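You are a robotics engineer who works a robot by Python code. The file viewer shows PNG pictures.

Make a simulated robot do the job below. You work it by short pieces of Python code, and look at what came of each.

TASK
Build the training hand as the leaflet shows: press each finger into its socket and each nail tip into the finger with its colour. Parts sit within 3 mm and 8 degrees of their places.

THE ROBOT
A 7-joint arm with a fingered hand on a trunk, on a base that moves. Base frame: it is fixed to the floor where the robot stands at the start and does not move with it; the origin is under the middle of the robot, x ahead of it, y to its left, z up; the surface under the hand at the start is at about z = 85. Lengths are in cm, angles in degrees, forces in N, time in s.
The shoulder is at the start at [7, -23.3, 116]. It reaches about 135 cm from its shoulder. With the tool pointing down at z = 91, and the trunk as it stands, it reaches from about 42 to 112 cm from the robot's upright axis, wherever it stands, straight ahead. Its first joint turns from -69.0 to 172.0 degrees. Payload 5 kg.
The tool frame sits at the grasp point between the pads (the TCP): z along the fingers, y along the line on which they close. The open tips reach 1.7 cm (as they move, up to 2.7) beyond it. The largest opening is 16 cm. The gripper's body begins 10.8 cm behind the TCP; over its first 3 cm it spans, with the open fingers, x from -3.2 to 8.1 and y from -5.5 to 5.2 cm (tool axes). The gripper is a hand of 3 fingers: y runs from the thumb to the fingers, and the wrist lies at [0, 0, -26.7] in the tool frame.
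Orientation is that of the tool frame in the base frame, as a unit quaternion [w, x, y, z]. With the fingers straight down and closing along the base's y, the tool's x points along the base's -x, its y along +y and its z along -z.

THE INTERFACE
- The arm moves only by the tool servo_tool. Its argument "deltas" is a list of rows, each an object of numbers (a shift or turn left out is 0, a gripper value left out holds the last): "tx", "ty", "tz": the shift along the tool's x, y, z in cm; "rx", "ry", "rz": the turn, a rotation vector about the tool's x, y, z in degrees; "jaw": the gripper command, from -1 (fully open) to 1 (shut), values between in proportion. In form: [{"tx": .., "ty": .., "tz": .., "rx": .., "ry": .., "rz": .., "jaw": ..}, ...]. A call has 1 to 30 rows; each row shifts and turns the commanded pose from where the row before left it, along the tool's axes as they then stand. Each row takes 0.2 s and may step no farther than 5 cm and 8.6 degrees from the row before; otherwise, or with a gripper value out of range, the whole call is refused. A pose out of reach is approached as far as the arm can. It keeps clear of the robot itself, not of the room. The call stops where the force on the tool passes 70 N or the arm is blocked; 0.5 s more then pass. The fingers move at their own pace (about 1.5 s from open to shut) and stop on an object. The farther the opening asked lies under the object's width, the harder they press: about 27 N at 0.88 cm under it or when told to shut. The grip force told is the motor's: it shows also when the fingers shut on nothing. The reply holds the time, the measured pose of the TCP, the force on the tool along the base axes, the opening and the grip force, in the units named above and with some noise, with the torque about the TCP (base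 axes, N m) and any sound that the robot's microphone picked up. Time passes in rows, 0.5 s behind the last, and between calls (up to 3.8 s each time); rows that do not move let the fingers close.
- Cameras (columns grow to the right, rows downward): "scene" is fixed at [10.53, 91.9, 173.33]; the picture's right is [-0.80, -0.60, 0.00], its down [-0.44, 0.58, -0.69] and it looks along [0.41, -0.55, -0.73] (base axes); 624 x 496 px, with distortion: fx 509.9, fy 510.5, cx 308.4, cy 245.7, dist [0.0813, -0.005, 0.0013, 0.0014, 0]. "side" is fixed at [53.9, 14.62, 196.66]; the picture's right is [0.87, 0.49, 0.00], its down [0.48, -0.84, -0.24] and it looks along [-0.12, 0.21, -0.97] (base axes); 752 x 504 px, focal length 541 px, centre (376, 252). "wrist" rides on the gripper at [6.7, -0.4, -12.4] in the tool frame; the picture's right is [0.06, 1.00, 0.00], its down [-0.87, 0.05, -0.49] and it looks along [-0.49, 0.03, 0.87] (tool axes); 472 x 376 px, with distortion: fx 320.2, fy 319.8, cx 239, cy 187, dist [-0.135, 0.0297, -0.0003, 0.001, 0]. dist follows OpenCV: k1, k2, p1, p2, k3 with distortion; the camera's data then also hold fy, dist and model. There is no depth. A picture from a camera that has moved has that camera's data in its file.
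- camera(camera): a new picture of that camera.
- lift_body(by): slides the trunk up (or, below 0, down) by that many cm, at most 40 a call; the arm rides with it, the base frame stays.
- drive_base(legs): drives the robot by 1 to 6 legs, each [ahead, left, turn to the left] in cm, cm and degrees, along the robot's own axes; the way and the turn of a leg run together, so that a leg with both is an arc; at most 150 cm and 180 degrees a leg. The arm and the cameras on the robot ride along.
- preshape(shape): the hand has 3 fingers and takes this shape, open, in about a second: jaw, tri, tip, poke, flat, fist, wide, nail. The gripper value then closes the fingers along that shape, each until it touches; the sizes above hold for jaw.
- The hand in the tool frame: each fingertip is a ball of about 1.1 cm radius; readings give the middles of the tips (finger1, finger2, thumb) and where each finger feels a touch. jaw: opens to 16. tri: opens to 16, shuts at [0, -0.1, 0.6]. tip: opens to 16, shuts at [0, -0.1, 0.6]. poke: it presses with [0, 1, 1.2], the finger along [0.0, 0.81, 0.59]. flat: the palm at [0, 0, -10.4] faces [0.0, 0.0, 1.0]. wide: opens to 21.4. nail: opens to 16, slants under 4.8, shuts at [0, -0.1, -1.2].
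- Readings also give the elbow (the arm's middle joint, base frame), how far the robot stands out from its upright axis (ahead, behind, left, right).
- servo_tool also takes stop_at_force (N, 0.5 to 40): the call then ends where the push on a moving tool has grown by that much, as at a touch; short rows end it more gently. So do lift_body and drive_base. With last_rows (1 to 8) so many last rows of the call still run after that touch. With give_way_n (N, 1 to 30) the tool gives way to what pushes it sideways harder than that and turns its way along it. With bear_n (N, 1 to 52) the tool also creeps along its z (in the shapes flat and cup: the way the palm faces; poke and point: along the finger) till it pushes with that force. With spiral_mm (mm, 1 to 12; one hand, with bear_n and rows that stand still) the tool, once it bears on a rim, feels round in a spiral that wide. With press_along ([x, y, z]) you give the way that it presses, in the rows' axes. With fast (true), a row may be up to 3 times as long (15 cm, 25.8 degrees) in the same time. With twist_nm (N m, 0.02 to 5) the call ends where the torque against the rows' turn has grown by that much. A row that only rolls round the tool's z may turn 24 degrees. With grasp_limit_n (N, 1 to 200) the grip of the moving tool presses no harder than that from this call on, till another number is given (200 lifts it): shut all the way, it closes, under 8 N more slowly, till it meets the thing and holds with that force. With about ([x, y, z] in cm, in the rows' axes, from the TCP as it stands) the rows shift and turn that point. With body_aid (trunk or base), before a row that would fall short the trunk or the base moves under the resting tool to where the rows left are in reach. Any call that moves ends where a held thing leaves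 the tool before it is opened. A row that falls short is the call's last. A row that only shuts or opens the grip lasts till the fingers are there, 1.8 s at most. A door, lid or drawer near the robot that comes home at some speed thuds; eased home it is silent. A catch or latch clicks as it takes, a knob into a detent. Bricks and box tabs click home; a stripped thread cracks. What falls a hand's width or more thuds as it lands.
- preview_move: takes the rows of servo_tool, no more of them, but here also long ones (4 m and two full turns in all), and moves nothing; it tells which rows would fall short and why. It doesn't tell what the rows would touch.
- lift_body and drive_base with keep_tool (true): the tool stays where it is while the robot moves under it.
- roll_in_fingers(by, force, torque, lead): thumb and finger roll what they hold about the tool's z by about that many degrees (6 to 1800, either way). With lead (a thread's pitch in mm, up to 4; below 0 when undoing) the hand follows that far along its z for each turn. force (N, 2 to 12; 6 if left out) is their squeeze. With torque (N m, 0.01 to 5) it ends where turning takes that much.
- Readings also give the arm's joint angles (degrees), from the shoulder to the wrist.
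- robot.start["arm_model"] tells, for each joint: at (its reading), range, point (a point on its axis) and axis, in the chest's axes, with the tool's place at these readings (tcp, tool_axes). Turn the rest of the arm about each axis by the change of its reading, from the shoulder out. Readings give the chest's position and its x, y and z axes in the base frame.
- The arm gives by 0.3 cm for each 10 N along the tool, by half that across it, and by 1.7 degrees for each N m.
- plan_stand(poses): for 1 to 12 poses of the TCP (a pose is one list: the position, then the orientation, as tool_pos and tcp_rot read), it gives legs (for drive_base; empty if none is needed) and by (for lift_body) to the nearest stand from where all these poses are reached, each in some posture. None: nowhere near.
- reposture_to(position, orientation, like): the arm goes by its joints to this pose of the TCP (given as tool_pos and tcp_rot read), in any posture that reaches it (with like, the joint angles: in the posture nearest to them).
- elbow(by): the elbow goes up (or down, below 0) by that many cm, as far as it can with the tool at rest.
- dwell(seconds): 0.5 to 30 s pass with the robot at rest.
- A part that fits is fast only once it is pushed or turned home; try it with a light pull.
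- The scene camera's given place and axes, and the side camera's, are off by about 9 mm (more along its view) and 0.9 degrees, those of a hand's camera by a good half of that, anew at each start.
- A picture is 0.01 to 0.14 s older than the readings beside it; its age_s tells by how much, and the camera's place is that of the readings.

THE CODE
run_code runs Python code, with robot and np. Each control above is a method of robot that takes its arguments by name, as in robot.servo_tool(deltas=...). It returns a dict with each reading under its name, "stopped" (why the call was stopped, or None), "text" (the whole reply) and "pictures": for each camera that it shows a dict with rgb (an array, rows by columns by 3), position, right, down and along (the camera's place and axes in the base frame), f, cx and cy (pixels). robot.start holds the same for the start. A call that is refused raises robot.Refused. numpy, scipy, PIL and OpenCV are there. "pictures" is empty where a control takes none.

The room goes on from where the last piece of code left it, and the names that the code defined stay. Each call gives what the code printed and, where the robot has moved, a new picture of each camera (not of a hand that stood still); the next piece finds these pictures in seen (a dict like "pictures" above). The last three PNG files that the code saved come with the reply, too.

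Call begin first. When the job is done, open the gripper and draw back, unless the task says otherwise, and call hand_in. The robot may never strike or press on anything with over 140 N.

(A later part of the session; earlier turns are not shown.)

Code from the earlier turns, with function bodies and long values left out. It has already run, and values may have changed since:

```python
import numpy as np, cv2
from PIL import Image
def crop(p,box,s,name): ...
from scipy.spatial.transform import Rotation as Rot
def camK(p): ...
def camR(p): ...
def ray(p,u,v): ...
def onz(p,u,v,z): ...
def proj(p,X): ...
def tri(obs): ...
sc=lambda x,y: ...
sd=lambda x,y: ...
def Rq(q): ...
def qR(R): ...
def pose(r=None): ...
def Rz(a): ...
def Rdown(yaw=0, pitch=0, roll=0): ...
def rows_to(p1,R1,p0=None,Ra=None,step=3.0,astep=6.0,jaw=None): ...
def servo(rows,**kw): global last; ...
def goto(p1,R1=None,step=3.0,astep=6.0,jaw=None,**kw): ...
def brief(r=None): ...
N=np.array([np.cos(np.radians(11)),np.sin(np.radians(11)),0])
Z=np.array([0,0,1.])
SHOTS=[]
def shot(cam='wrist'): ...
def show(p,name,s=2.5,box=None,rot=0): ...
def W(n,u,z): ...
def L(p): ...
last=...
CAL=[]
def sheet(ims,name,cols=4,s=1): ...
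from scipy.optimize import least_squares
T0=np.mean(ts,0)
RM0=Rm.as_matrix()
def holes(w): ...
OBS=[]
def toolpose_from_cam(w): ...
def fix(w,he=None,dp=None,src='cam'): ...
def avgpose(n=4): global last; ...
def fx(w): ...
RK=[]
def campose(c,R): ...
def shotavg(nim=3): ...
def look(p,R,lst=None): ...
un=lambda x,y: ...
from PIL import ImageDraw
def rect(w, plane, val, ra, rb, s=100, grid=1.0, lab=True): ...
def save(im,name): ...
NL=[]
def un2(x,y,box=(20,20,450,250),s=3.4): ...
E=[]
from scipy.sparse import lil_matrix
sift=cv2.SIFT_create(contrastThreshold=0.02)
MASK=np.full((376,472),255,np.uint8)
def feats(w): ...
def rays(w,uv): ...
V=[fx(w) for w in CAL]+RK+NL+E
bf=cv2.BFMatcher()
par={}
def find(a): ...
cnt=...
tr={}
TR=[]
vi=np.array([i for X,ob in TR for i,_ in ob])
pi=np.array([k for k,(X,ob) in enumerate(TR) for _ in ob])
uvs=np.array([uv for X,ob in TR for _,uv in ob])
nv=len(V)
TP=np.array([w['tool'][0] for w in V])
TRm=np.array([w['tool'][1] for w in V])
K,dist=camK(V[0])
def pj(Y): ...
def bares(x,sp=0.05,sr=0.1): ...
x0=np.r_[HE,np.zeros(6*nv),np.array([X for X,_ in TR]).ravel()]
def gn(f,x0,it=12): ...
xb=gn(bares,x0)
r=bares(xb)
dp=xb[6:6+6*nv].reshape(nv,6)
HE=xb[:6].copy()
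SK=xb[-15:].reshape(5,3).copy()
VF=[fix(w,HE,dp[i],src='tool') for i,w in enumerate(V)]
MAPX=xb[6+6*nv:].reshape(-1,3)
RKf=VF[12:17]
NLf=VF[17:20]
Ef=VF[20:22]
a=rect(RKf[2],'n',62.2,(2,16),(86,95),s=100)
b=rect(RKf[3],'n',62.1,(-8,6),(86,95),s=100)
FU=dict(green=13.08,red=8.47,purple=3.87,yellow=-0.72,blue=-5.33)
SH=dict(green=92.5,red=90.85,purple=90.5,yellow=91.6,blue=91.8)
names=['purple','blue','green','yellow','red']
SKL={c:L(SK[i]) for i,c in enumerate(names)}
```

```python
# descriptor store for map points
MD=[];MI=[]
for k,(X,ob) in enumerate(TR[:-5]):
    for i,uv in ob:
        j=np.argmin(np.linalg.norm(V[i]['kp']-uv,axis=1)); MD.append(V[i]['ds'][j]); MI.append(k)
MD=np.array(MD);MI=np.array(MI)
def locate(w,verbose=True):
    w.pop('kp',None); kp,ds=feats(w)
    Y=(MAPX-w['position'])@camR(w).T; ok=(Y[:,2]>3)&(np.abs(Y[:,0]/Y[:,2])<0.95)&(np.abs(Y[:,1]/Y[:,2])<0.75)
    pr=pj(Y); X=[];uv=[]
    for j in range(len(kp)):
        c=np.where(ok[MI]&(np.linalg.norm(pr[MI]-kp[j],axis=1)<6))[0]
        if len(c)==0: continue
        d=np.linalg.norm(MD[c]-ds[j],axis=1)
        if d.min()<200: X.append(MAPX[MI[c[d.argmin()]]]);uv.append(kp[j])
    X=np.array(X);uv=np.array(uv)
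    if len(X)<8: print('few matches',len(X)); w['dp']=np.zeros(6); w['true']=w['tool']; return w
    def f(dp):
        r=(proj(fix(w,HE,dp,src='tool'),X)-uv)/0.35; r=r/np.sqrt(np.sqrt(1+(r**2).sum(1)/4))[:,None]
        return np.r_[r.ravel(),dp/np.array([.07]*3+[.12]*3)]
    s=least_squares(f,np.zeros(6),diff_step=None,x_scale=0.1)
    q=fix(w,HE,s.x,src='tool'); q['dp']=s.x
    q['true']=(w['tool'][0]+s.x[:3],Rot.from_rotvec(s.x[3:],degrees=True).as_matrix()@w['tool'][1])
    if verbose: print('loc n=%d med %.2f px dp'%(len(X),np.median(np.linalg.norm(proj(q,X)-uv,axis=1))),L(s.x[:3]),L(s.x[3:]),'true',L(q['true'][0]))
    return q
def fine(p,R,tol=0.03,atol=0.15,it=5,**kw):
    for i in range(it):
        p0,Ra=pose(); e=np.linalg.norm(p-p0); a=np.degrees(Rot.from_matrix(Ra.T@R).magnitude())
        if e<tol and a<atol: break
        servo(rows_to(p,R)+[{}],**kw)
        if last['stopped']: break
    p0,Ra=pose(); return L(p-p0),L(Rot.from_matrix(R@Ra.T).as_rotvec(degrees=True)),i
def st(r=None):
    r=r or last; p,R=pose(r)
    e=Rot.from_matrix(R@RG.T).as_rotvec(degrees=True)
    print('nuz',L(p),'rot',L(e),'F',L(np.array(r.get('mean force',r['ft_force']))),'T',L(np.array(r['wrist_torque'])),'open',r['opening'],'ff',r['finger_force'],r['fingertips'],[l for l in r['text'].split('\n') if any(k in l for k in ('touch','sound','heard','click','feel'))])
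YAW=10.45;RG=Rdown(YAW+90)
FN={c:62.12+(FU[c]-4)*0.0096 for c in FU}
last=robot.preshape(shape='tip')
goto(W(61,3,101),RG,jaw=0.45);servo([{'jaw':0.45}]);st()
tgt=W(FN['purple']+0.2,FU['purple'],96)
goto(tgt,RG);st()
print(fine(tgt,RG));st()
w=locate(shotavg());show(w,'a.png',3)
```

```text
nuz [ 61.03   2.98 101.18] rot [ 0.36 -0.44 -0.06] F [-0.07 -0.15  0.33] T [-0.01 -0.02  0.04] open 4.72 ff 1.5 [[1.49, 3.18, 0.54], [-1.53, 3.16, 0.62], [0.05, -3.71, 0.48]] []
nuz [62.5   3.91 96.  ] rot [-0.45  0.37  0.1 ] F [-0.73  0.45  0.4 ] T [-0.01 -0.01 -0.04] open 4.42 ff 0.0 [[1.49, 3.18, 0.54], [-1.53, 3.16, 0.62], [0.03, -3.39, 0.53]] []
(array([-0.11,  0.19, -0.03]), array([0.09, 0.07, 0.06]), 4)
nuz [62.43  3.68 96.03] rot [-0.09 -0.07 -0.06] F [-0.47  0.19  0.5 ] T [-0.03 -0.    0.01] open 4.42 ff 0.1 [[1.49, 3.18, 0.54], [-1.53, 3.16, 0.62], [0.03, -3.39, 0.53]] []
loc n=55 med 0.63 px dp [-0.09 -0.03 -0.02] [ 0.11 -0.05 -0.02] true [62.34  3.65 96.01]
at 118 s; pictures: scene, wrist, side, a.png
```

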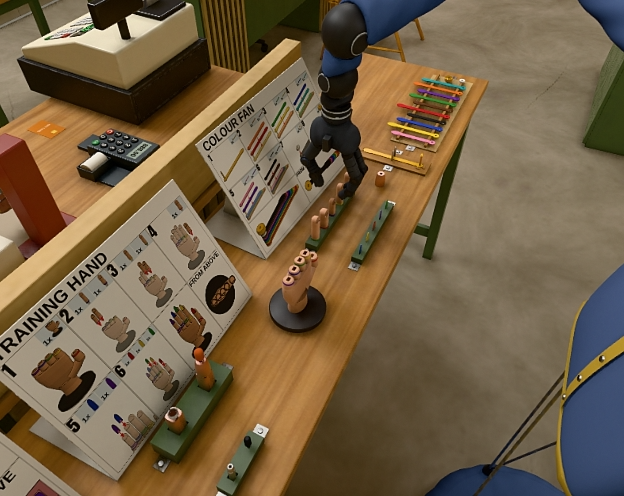

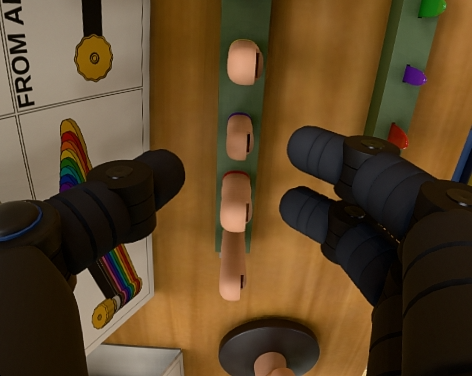

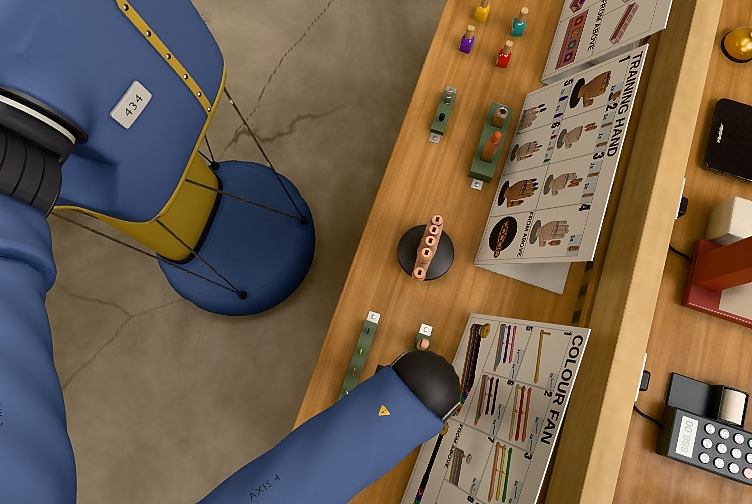

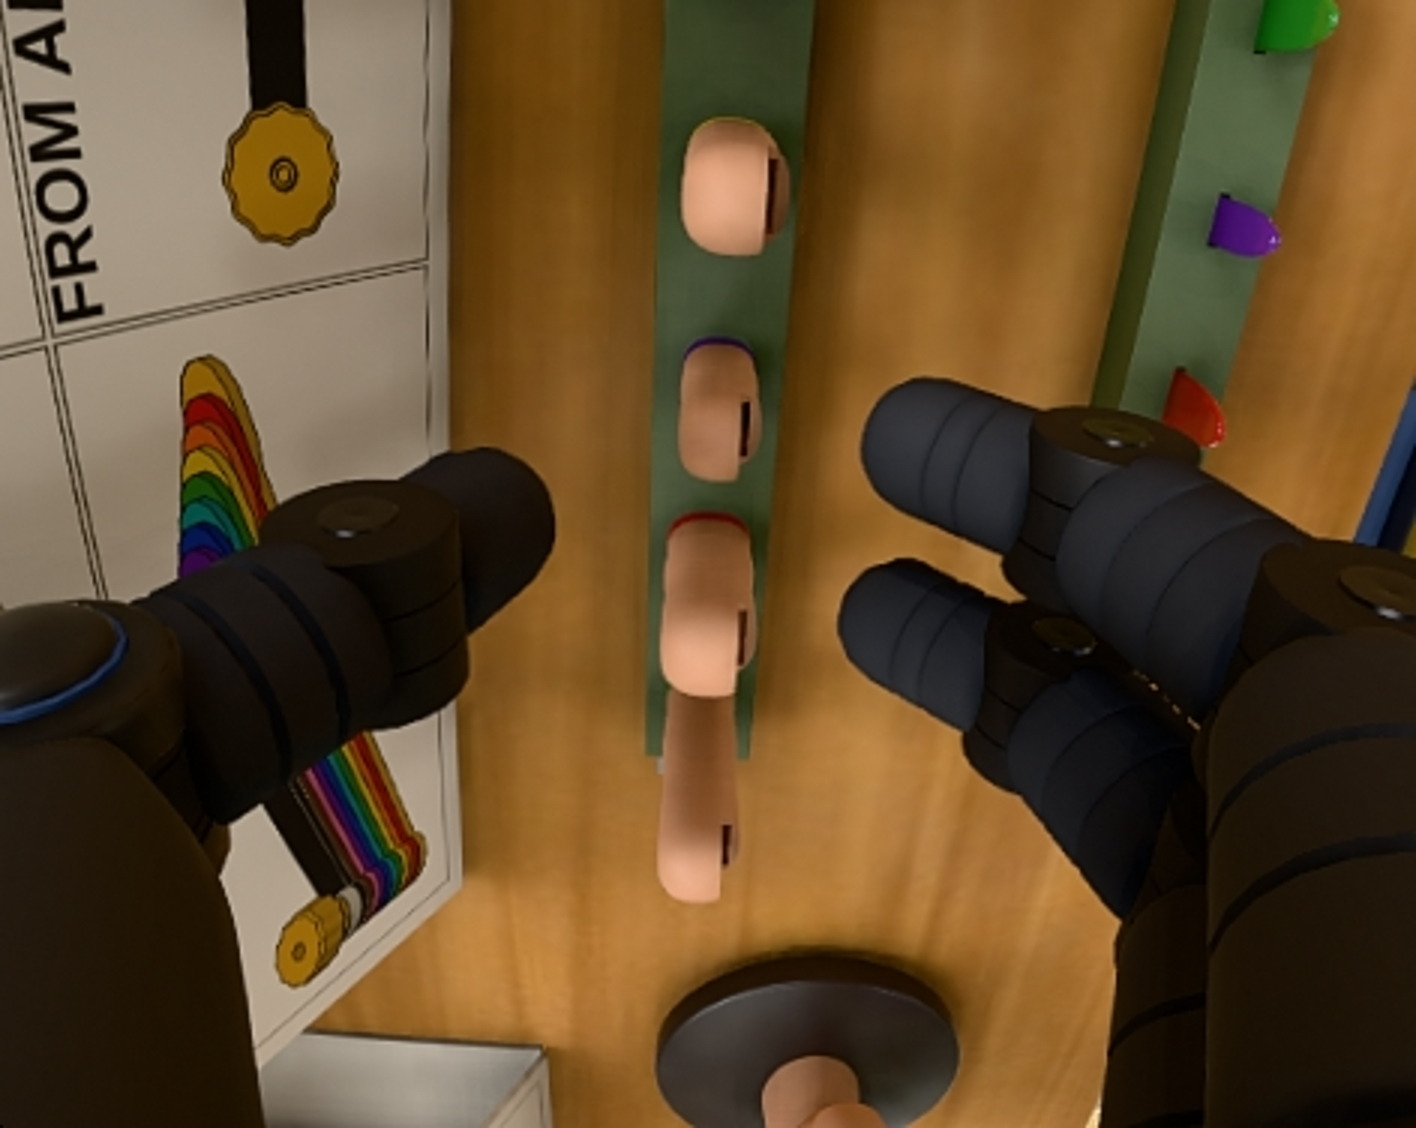

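```python
def step(dn=0,du=0,dz=0,n=1,tail=1,R=None,**kw):
    R=pose()[1] if R is None else R
    d=R.T@W(dn,du,dz)/n
    return servo([dict(tx=float(d[0]),ty=float(d[1]),tz=float(d[2]))]*n+[{}]*tail,**kw)
def pr():
    p,R=pose(); print(L(p),L(Rot.from_matrix(R@RG.T).as_rotvec(degrees=True)),last['joint angles'])
pr()
for i in range(2): step(); pr()
for d in [0.1,0.1,0.1,0.1,-0.1,-0.1,-0.1,-0.1]:
    step(du=d); print('du',d,end=' '); pr()
for d in [0.1,0.1,0.1,-0.1,-0.1,-0.1]:
    step(dn=d); print('dn',d,end=' '); pr()
for d in [-0.3,-0.3,-0.3,0.3,0.3,0.3]:
    step(dz=d); print('dz',d,end=' '); pr()
```

```text
[62.43  3.68 96.03] [-0.09 -0.07 -0.06] [116.2, 48.2, -125.0, 113.6, -69.7, 9.6, -27.5]
[62.42  3.69 96.04] [-0.09 -0.07 -0.06] [116.2, 48.2, -125.0, 113.6, -69.7, 9.5, -27.5]
[62.43  3.69 96.04] [-0.09 -0.07 -0.06] [116.2, 48.2, -125.0, 113.6, -69.7, 9.5, -27.5]
du 0.1 [62.32  3.82 96.01] [-0.09 -0.07 -0.06] [116.2, 48.1, -125.0, 113.6, -69.7, 9.6, -27.5]
du 0.1 [62.49  3.89 96.02] [-0.09 -0.07 -0.06] [116.2, 48.1, -124.9, 113.7, -69.7, 9.5, -27.3]
du 0.1 [62.31  3.94 96.16] [-0.09 -0.07 -0.06] [116.1, 48.0, -124.8, 113.7, -69.7, 9.5, -27.2]
du 0.1 [62.38  4.08 96.02] [-0.09 -0.07 -0.06] [116.1, 47.9, -124.8, 113.7, -69.8, 9.6, -27.1]
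du -0.1 [62.38  4.08 96.02] [-0.09 -0.07 -0.06] [116.1, 47.9, -124.8, 113.7, -69.8, 9.6, -27.1]
du -0.1 [62.46  3.88 96.01] [-0.09 -0.07 -0.06] [116.1, 48.0, -124.8, 113.6, -69.8, 9.6, -27.3]
du -0.1 [62.4   3.84 96.07] [-0.09 -0.07 -0.06] [116.1, 48.2, -124.9, 113.6, -69.8, 9.5, -27.5]
du -0.1 [62.32  3.7  95.98] [-0.09 -0.07 -0.06] [116.1, 48.3, -124.9, 113.6, -69.8, 9.5, -27.6]
dn 0.1 [62.41  3.57 96.  ] [-0.09 -0.07 -0.06] [116.1, 48.2, -124.9, 113.5, -69.8, 9.6, -27.6]
dn 0.1 [62.64  3.66 96.09] [-0.09 -0.07 -0.06] [116.0, 48.1, -124.9, 113.3, -69.8, 9.6, -27.7]
dn 0.1 [62.63  3.65 96.09] [-0.09 -0.07 -0.06] [116.0, 48.1, -124.9, 113.3, -69.8, 9.6, -27.7]
dn -0.1 [62.58  3.81 95.96] [-0.09 -0.07 -0.06] [116.0, 48.0, -124.8, 113.4, -69.8, 9.5, -27.6]
dn -0.1 [62.53  3.7  96.01] [-0.09 -0.07 -0.06] [116.0, 48.2, -124.8, 113.5, -69.8, 9.5, -27.6]
dn -0.1 [62.37  3.78 96.04] [-0.09 -0.07 -0.06] [116.0, 48.2, -124.8, 113.6, -69.9, 9.5, -27.5]
dz -0.3 [62.42  3.79 95.8 ] [-0.09 -0.07 -0.06] [115.8, 48.2, -124.8, 113.6, -69.8, 9.3, -27.6]
dz -0.3 [62.35  3.71 95.57] [-0.09 -0.07 -0.06] [115.5, 48.2, -124.8, 113.5, -69.6, 9.0, -27.6]
dz -0.3 [62.39  3.69 95.12] [-0.09 -0.07 -0.06] [115.3, 48.2, -124.9, 113.5, -69.5, 8.8, -27.6]
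dz 0.3 [62.42  3.79 95.49] [-0.09 -0.07 -0.06] [115.4, 48.2, -124.7, 113.5, -69.6, 9.0, -27.6]
dz 0.3 [62.35  3.84 95.72] [-0.09 -0.07 -0.06] [115.7, 48.3, -124.6, 113.5, -69.9, 9.3, -27.7]
dz 0.3 [62.39  3.69 95.91] [-0.09 -0.07 -0.06] [115.9, 48.3, -124.5, 113.5, -70.1, 9.5, -27.6]
at 131 s; pictures: scene, wrist, side
```

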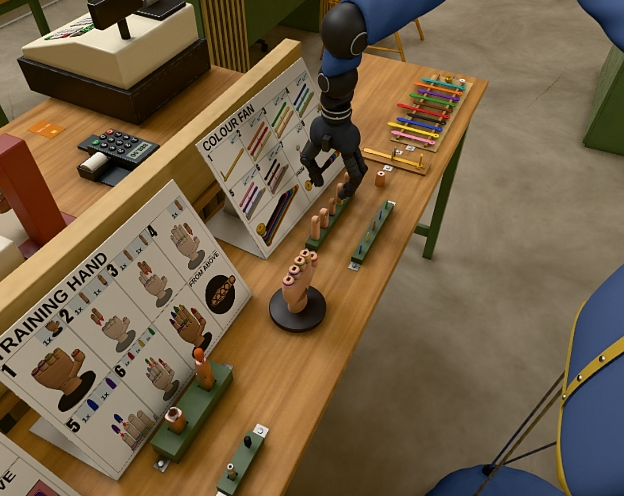

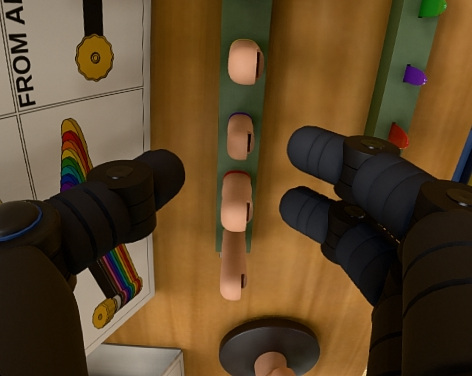

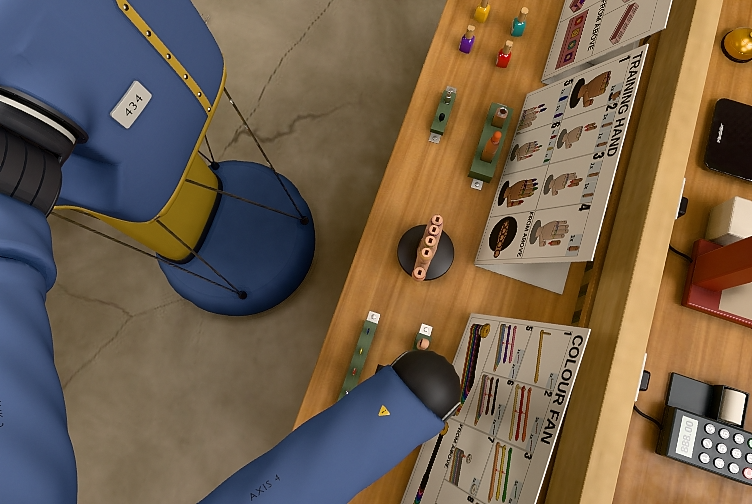

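```python
class Tk: pass
T=Tk(); T.p=W(62.385,3.71,96.03); T.R=pose()[1].copy(); T.vp=0.02**2; T.vr=0.1**2; T.lp,T.lR=pose()
def reset_track():
    T.p,T.R=pose(); T.vp=0.06**2; T.vr=0.1**2; T.lp,T.lR=pose()
def servo(rows,free=True,**kw):
    global last
    last=robot.servo_tool(deltas=rows,**kw)
    if last['stopped']: print('STOPPED',last['stopped'])
    if last['stopped'] or any(k in kw for k in ('bear_n','give_way_n')): reset_track(); return last
    dist=0;ang=0
    for r in rows:
        d=np.array([r.get(k,0) for k in('tx','ty','tz')]);a=np.array([r.get(k,0) for k in('rx','ry','rz')])
        T.p=T.p+T.R@d; T.R=T.R@Rot.from_rotvec(a,degrees=True).as_matrix(); dist+=np.linalg.norm(d);ang+=np.linalg.norm(a)
    T.vp+=(0.002*dist)**2+0.005**2; T.vr+=(0.002*ang)**2+(0.001*dist)**2
    p,R=pose()
    if free:
        e=p-T.p
        if np.linalg.norm(e)>0.35: print('track off',L(e)); reset_track(); return last
        if np.linalg.norm(p-T.lp)>0.025:
            k=T.vp/(T.vp+0.06**2); T.p=T.p+k*e; T.vp*=1-k
        if np.degrees(Rot.from_matrix(R@T.lR.T).magnitude())>0.05:
            k=T.vr/(T.vr+0.12**2); T.R=Rot.from_rotvec(k*Rot.from_matrix(R@T.R.T).as_rotvec()).as_matrix()@T.R; T.vr*=1-k
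    T.lp,T.lR=p,R
    return last
def goto(p1,R1=None,step=3.0,astep=6.0,jaw=None,tail=1,**kw):
    if R1 is None: R1=T.R
    rows=rows_to(p1,R1,T.p,T.R,step=step,astep=astep,jaw=jaw)+[{}]*tail
    for i in range(0,len(rows),30):
        r=servo(rows[i:i+30],**kw)
        if r['stopped']: break
    return r
def step(dn=0,du=0,dz=0,n=1,tail=1,**kw):
    d=T.R.T@W(dn,du,dz)/n
    return servo([dict(tx=float(d[0]),ty=float(d[1]),tz=float(d[2]))]*n+[{}]*tail,**kw)
def st(r=None):
    r=r or last; p,R=pose(r)
    e=Rot.from_matrix(R@RG.T).as_rotvec(degrees=True)
    print('cmd',L(T.p),'nuz',L(p),'rot',L(e),'F',L(np.array(r.get('mean force',r['ft_force']))),'T',L(np.array(r['wrist_torque'])),'open',r['opening'],'ff',r['finger_force'],r['fingertips'],[l for l in r['text'].split('\n') if any(k in l for k in ('touch','sound','heard','click','feel'))])
def shotavg(nim=3):
    ws=[robot.camera(camera='wrist')['pictures']['wrist'] for i in range(nim)]
    w=dict(ws[-1]); w['rgb']=np.mean([x['rgb'].astype(float) for x in ws],0).round().astype(np.uint8); w['tool']=(T.p.copy(),T.R.copy()); w['read']=pose(); w['tips']=np.array(last['fingertips'])
    SHOTS.append(w); return fx(w)
c='purple'
for z in (94,92.5,91.5,90.55):
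    goto(W(FN[c]+0.2,FU[c],z),RG,step=1);st()
w=locate(shotavg())
def overlay(w,curves,name,box=(140,40,340,260),s=6):
    im=Image.fromarray(w['rgb']).crop(box); im=im.resize((im.width*s,im.height*s),Image.BICUBIC); d=ImageDraw.Draw(im)
    for X,col in curves:
        q=(proj(w,X)+.5-box[:2])*s
        if len(q)==1: x,y=q[0]; d.line([(x-6,y),(x+6,y)],fill=col);d.line([(x,y-6),(x,y+6)],fill=col)
        else: d.line([tuple(a) for a in q],fill=col,width=1)
    if name: im.save(name)
    return np.array(im)
def ball(w,c,r):
    v=c-w['position'];D_=np.linalg.norm(v);v/=D_;a=np.cross(v,Z+0.3*N);a/=np.linalg.norm(a);b=np.cross(v,a);t=np.linspace(0,2*np.pi,50)[:,None]
    return c-v*r*r/D_+r*np.sqrt(1-r*r/D_**2)*(a*np.cos(t)+b*np.sin(t))
def tipsW(w,tips=None):
    p,R=w.get('true',w['tool']); return p+(w['tips'] if tips is None else np.array(tips))@R.T
def squ(n,u,z,r,e=2.6):
    t=np.linspace(0,2*np.pi,60);f=lambda x:np.sign(x)*np.abs(x)**(2/e)
    return np.array([W(n+r*f(np.cos(a)),u+r*f(np.sin(a)),z) for a in t])
FW=dict(green=1.9,red=2.05,purple=1.65,yellow=1.8,blue=1.85)
overlay(w,[(ball(w,t,1.1),'cyan') for t in tipsW(w)]+[(squ(FN[c],FU[c],87.0,FW[c]/2),'yellow'),(squ(FN[c],FU[c],SH[c],FW[c]/2),'yellow')],'a.png');
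```

```text
cmd [62.31  3.87 94.  ] nuz [62.2   3.83 94.02] rot [-0.09 -0.07 -0.06] F [-0.1   0.02  1.  ] T [ 0.   -0.03  0.  ] open 4.42 ff 0.0 [[1.49, 3.18, 0.54], [-1.53, 3.16, 0.62], [0.03, -3.39, 0.53]] []
cmd [62.32  3.87 92.48] nuz [62.35  3.84 92.33] rot [-0.09 -0.07 -0.06] F [ 0.12  0.08 -0.3 ] T [-0.03  0.01  0.01] open 4.42 ff 0.1 [[1.49, 3.18, 0.54], [-1.53, 3.16, 0.62], [0.03, -3.39, 0.53]] []
cmd [62.32  3.86 91.5 ] nuz [62.37  3.78 91.51] rot [ 0.    0.   -0.06] F [0.35 0.75 0.1 ] T [ 0.02 -0.   -0.05] open 4.42 ff 0.0 [[1.49, 3.18, 0.54], [-1.53, 3.16, 0.62], [0.03, -3.39, 0.53]] []
cmd [62.31  3.86 90.55] nuz [62.25  3.72 90.5 ] rot [-0.09 -0.07 -0.06] F [-0.1   0.02 -0.8 ] T [-0.02  0.01  0.03] open 4.42 ff 0.1 [[1.49, 3.18, 0.54], [-1.53, 3.16, 0.62], [0.03, -3.39, 0.53]] []
loc n=12 med 0.74 px dp [-0.03 -0.04 -0.01] [-0.03  0.02 -0.05] true [62.28  3.82 90.54]
at 134 s; pictures: scene, wrist, side, a.png
```

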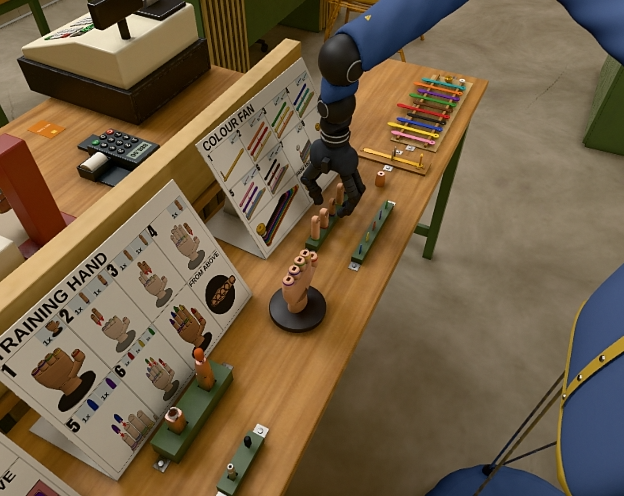

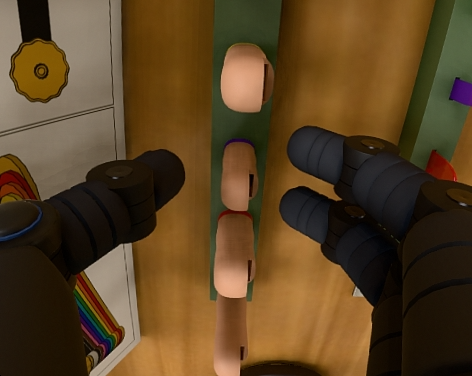

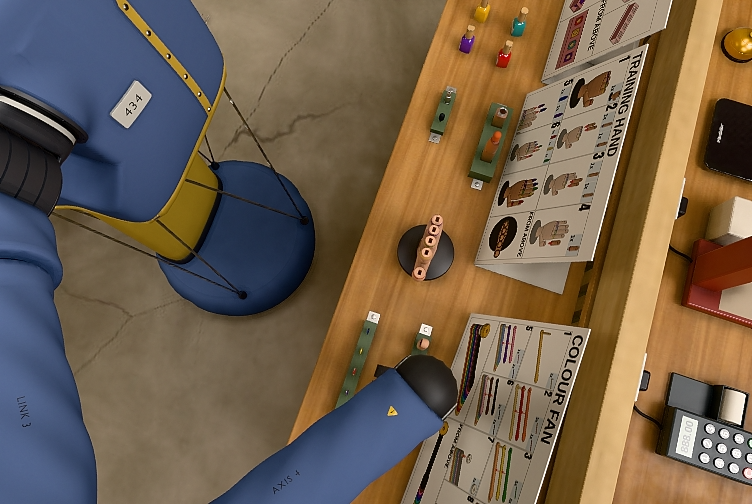

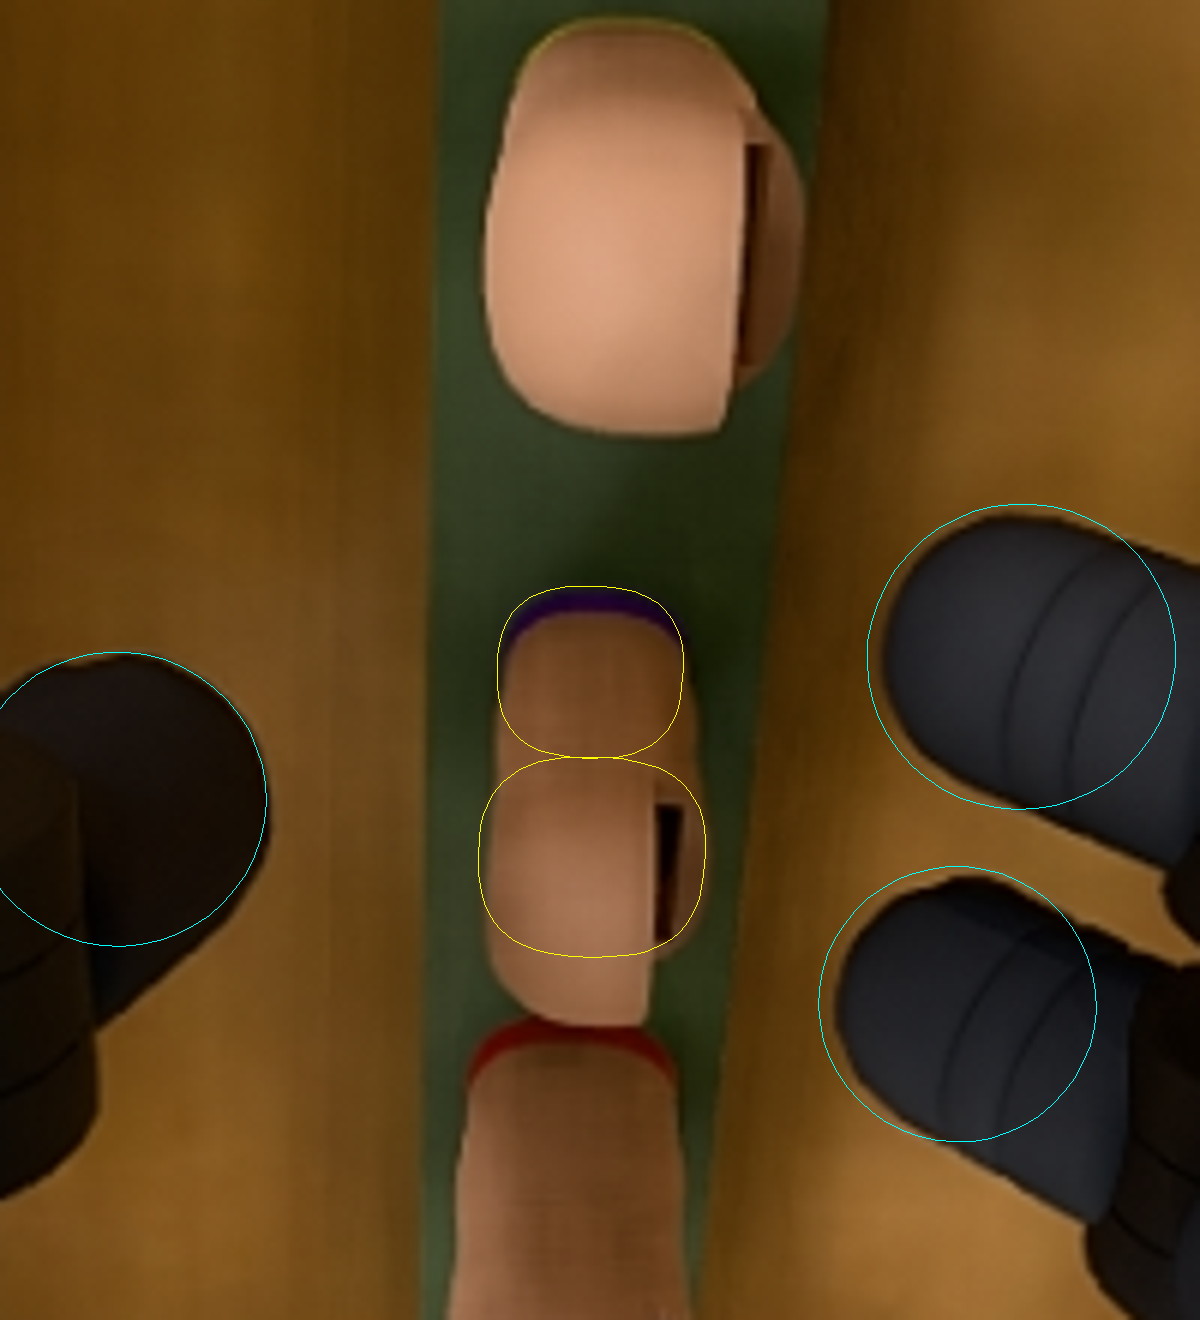

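```python
step(dn=0.12);servo([{'jaw':0.75},{}]);st()
servo([{'jaw':1},{},{},{}],grasp_limit_n=6,free=False);st()
print(last['text'])
w=locate(shotavg())
overlay(w,[(ball(w,t,r),'cyan') for t,r in zip(tipsW(w),(1,1,1.12))]+[(squ(FN[c],FU[c],87.0,FW[c]/2),'yellow'),(squ(FN[c],FU[c],SH[c],FW[c]/2),'yellow')],'a.png');
```

```text
cmd [62.45  3.86 90.55] nuz [62.59  3.92 90.59] rot [-0.09 -0.07 -0.06] F [-0.12  0.07  0.14] T [ 0.    0.02 -0.01] open 1.95 ff 0.1 [[1.52, 2.05, 0.61], [-1.52, 1.99, 0.71], [-0.01, -2.15, 0.52]] []
cmd [62.45  3.86 90.55] nuz [62.58  3.92 90.58] rot [-0.09 -0.07 -0.06] F [-0.04  0.09  0.17] T [-0.   -0.01  0.  ] open 0.71 ff 3.9 [[1.51, 1.45, 0.69], [-1.49, 1.24, 0.58], [-0.03, -1.52, 0.38]] ['touch: [[0.91, 1.05, 0.35], [-0.65, 1.13, 0.45], [0.0, -0.45, 0.44]]']
t: 137.7
tool_pos: [60.68, 15.79, 90.58]
tcp_rot: [0.0, 0.768, -0.64, 0.001]
ft_force: [0.2, 0.5, -0.2]
mean force: [-0.06, 0.08, 0.17]
wrist_torque: [0.0, -0.01, 0.0]
opening: 0.71
finger_force: 3.9
shape: tip
fingertips: [[1.51, 1.45, 0.69], [-1.49, 1.24, 0.58], [-0.03, -1.52, 0.38]]
touch: [[0.91, 1.05, 0.35], [-0.65, 1.13, 0.45], [0.0, -0.45, 0.44]]
joint angles: [111.4, 47.6, -125.8, 112.5, -66.7, 5.6, -27.8]
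elbow: [42.23, -19.27, 143.38]
joints allow a turn about the tool's z of: [200.0, -140.0]
trunk travel left (down, up): [-69.8, 24.2]
robot x, y, heading: [-14.23, 34.0, 10.9]
stands out: [77.1, 28.0, 28.0, 73.2]
chest position: [-13.51, 33.41, 130.71]
chest axes: [[0.9815, 0.1912, -0.0043], [-0.1912, 0.9815, 0.0046], [0.0051, -0.0036, 1.0]]
loc n=12 med 1.18 px dp [-0.03  0.01  0.05] [ 0.08 -0.02 -0.18] true [62.42  3.87 90.6 ]
at 138 s; pictures: scene, wrist, side, a.png
```

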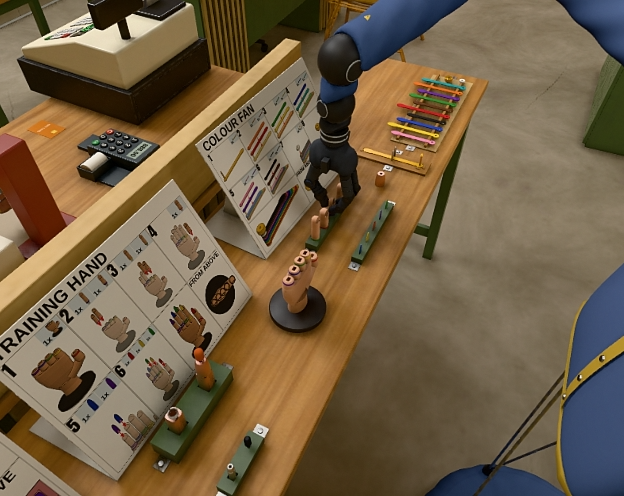

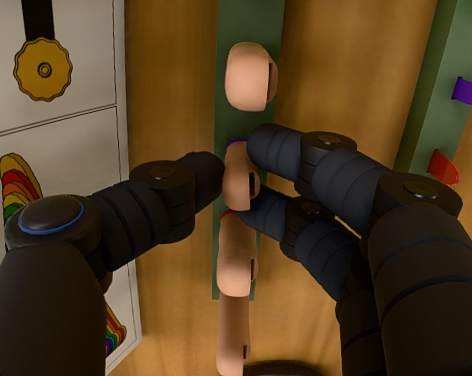

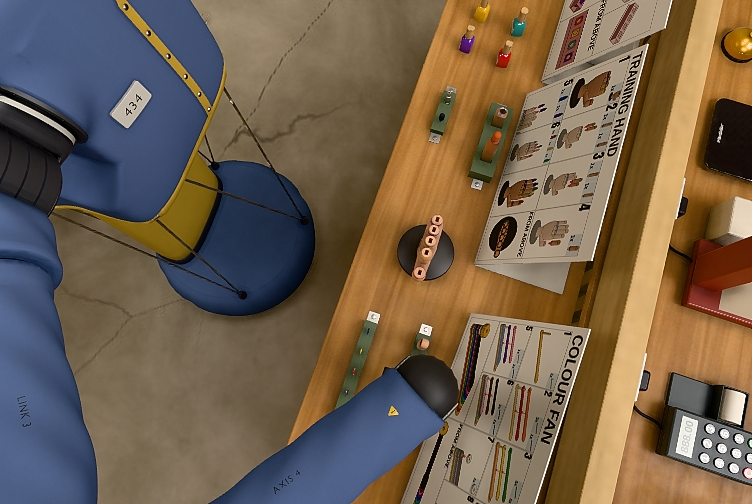

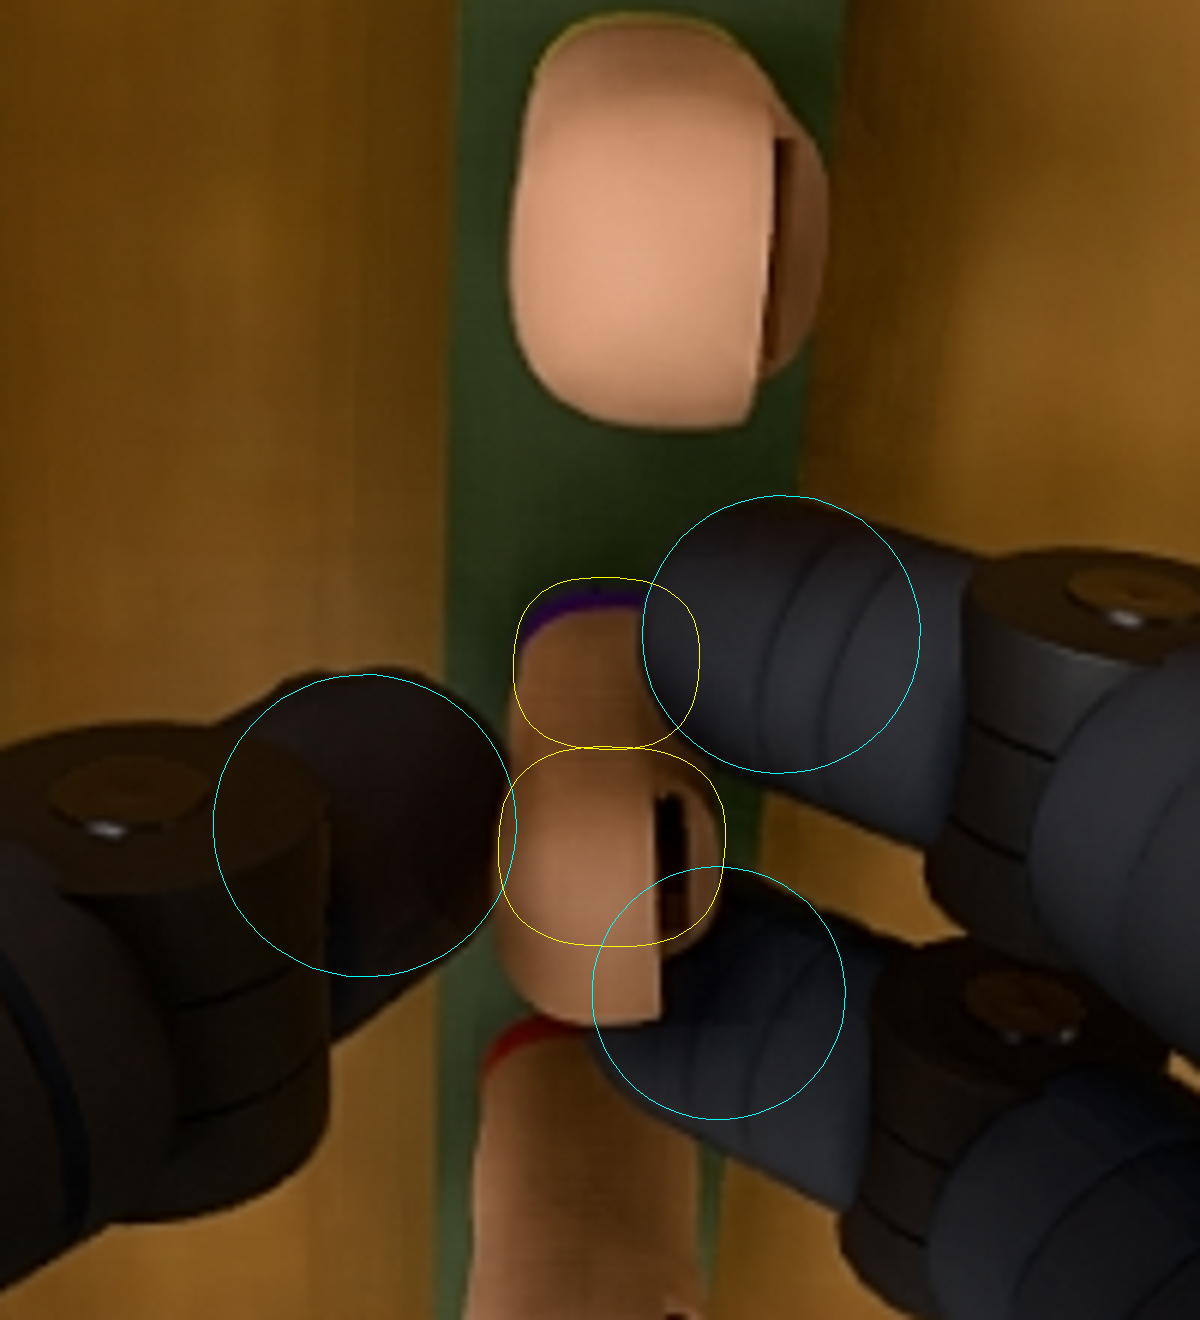

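```python
servo([{'jaw':1},{},{},{}],grasp_limit_n=15,free=False);st()
w=shotavg()
im1=overlay(w,[(ball(w,t,r),'cyan') for t,r in zip(tipsW(w),(1,1,1.12))],None,box=(180,110,300,240))
servo([{'jaw':1},{},{},{}],grasp_limit_n=25,free=False);st()
w=shotavg()
im2=overlay(w,[(ball(w,t,r),'cyan') for t,r in zip(tipsW(w),(1,1,1.12))],None,box=(180,110,300,240))
save(np.hstack([im1,im2]),'a.png')
save(rect(w,'z',90.5,(1.9,5.9),(60.1,64.1),s=200,grid=.5),'b.png')
```

```text
cmd [62.45  3.86 90.55] nuz [62.61  3.93 90.6 ] rot [-0.11 -0.23 -0.06] F [0.66 0.09 0.23] T [ 0.03  0.04 -0.03] open 0.39 ff 12.4 [[1.5, 0.95, 0.5], [-1.45, 1.01, 0.6], [0.06, -1.18, 0.45]] ['touch: [[0.77, 1.07, 0.32], [-0.72, 1.12, 0.4], [-0.02, -0.25, 0.43]]']
cmd [62.45  3.86 90.55] nuz [62.6   3.94 90.58] rot [ 0.07 -0.09 -0.06] F [0.88 0.1  0.43] T [-0.02 -0.05 -0.03] open 0.25 ff 23.3 [[1.46, 0.61, 0.44], [-1.51, 0.84, 0.53], [-0.07, -0.89, 0.26]] ['touch: [[0.74, 0.8, 0.17], [-0.84, 0.92, 0.44], [0.03, 0.04, 0.39]]']
at 140 s; pictures: scene, wrist, side, a.png, b.png
```

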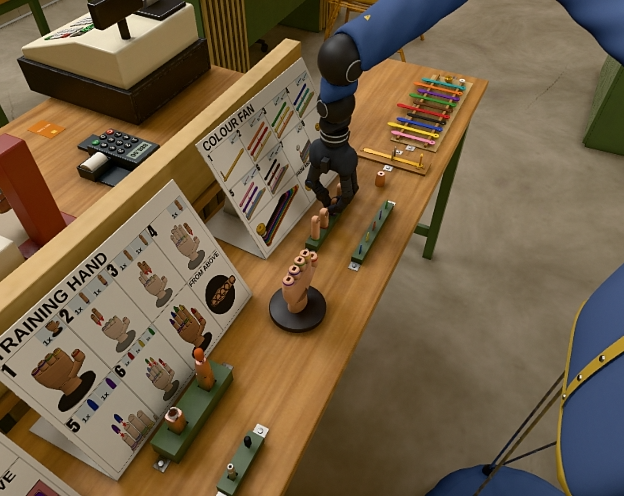

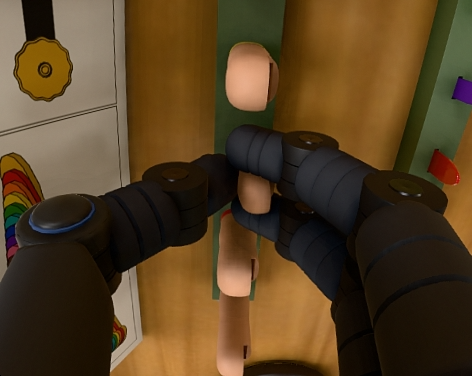

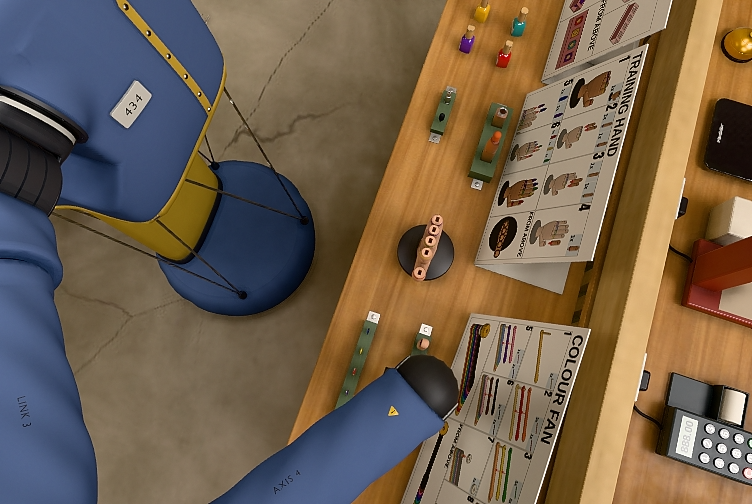

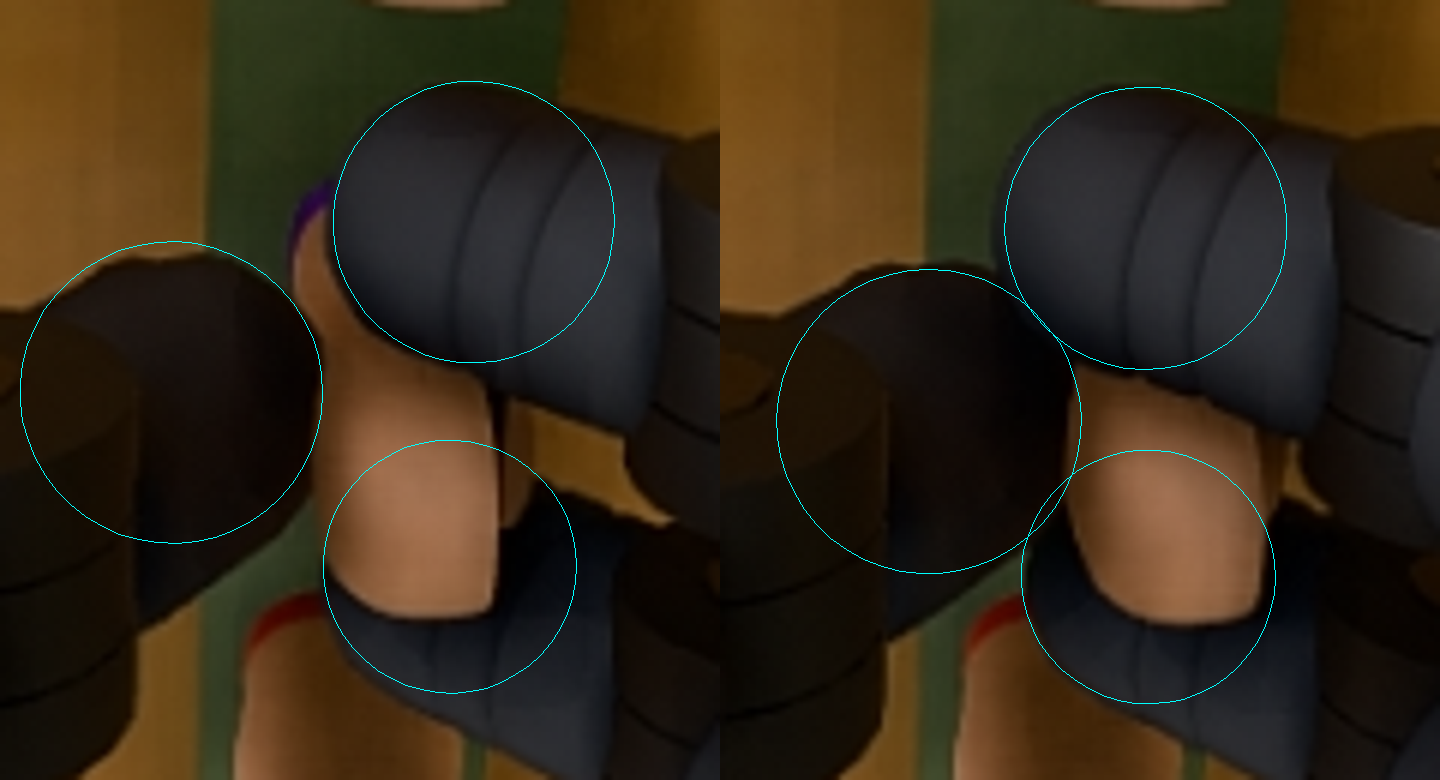

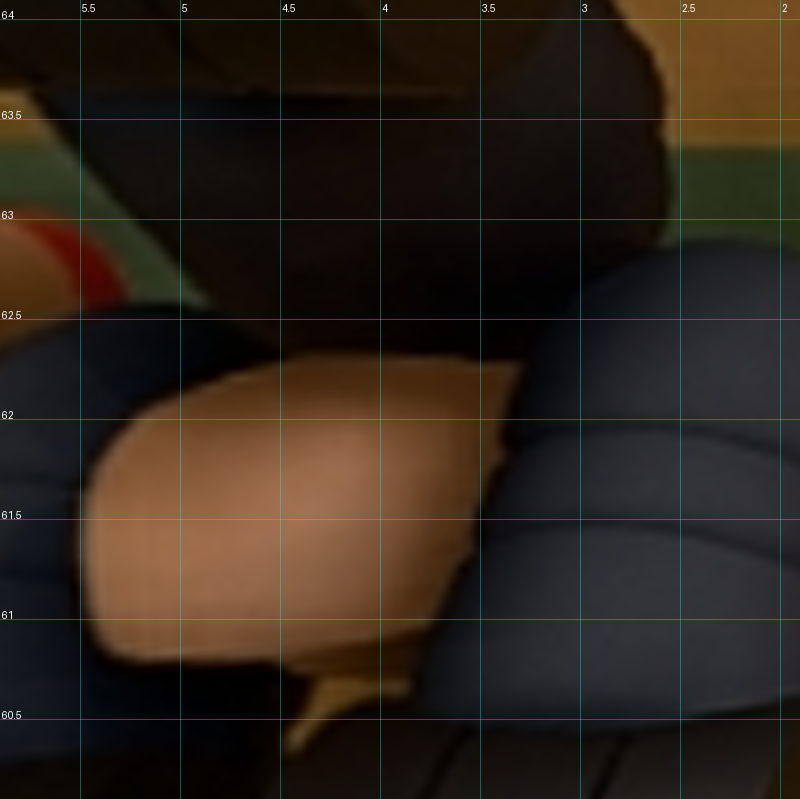

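```python
step(dn=0.25,free=False);st()
servo([{'jaw':1},{},{},{}],grasp_limit_n=8,free=False);st()
w=shotavg();im1=overlay(w,[(squ(FN[c],FU[c],SH[c],FW[c]/2),'yellow')],None,box=(180,110,300,240))
step(dn=-0.25,free=False)
servo([{'jaw':0.9},{},{}],free=False);st()
servo([{'jaw':0.7},{},{}],free=False);st()
w=shotavg();im2=overlay(w,[(squ(FN[c],FU[c],SH[c],FW[c]/2),'yellow'),(squ(FN[c],FU[c],87,FW[c]/2),'yellow')],None,box=(180,110,300,240))
save(np.hstack([im1,im2]),'a.png')
```

```text
cmd [62.7   3.86 90.55] nuz [62.78  3.83 90.6 ] rot [-0.09 -0.07 -0.06] F [ 1.38 -0.78  0.7 ] T [0.03 0.01 0.  ] open 0.0 ff 24.8 [[1.51, 0.08, 0.21], [-1.44, 0.38, 0.41], [0.05, -0.38, 0.11]] []
cmd [62.7   3.86 90.55] nuz [62.68  3.93 90.72] rot [-0.11 -0.23  0.1 ] F [ 2.53 -0.47  1.69] T [-0.01  0.04  0.03] open 0.0 ff 8.3 [[1.53, 0.1, 0.34], [-1.55, 0.4, 0.51], [0.02, -0.5, 0.38]] ['touch: [[0.84, 0.65, 0.33], -, -]']
cmd [62.45  3.86 90.55] nuz [63.16  3.73 91.16] rot [ 0.04 -0.41  0.01] F [ 9.52 -0.88  2.07] T [-0.07 -0.05  0.05] open 0.89 ff 0.1 [[1.51, 0.99, 0.44], [-1.52, 1.44, 0.57], [-0.09, -1.5, 0.4]] ['touch: [[0.8, 1.66, 0.73], [-0.76, 1.65, 0.61], -]']
cmd [62.45  3.86 90.55] nuz [62.98  3.96 91.16] rot [ 0.04 -0.41  0.01] F [ 6.99 -0.76  1.93] T [ 0.01 -0.   -0.02] open 2.45 ff 0.0 [[1.52, 2.29, 0.5], [-1.51, 2.21, 0.56], [-0.02, -2.4, 0.5]] []
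at 147 s; pictures: scene, wrist, side, a.png
```

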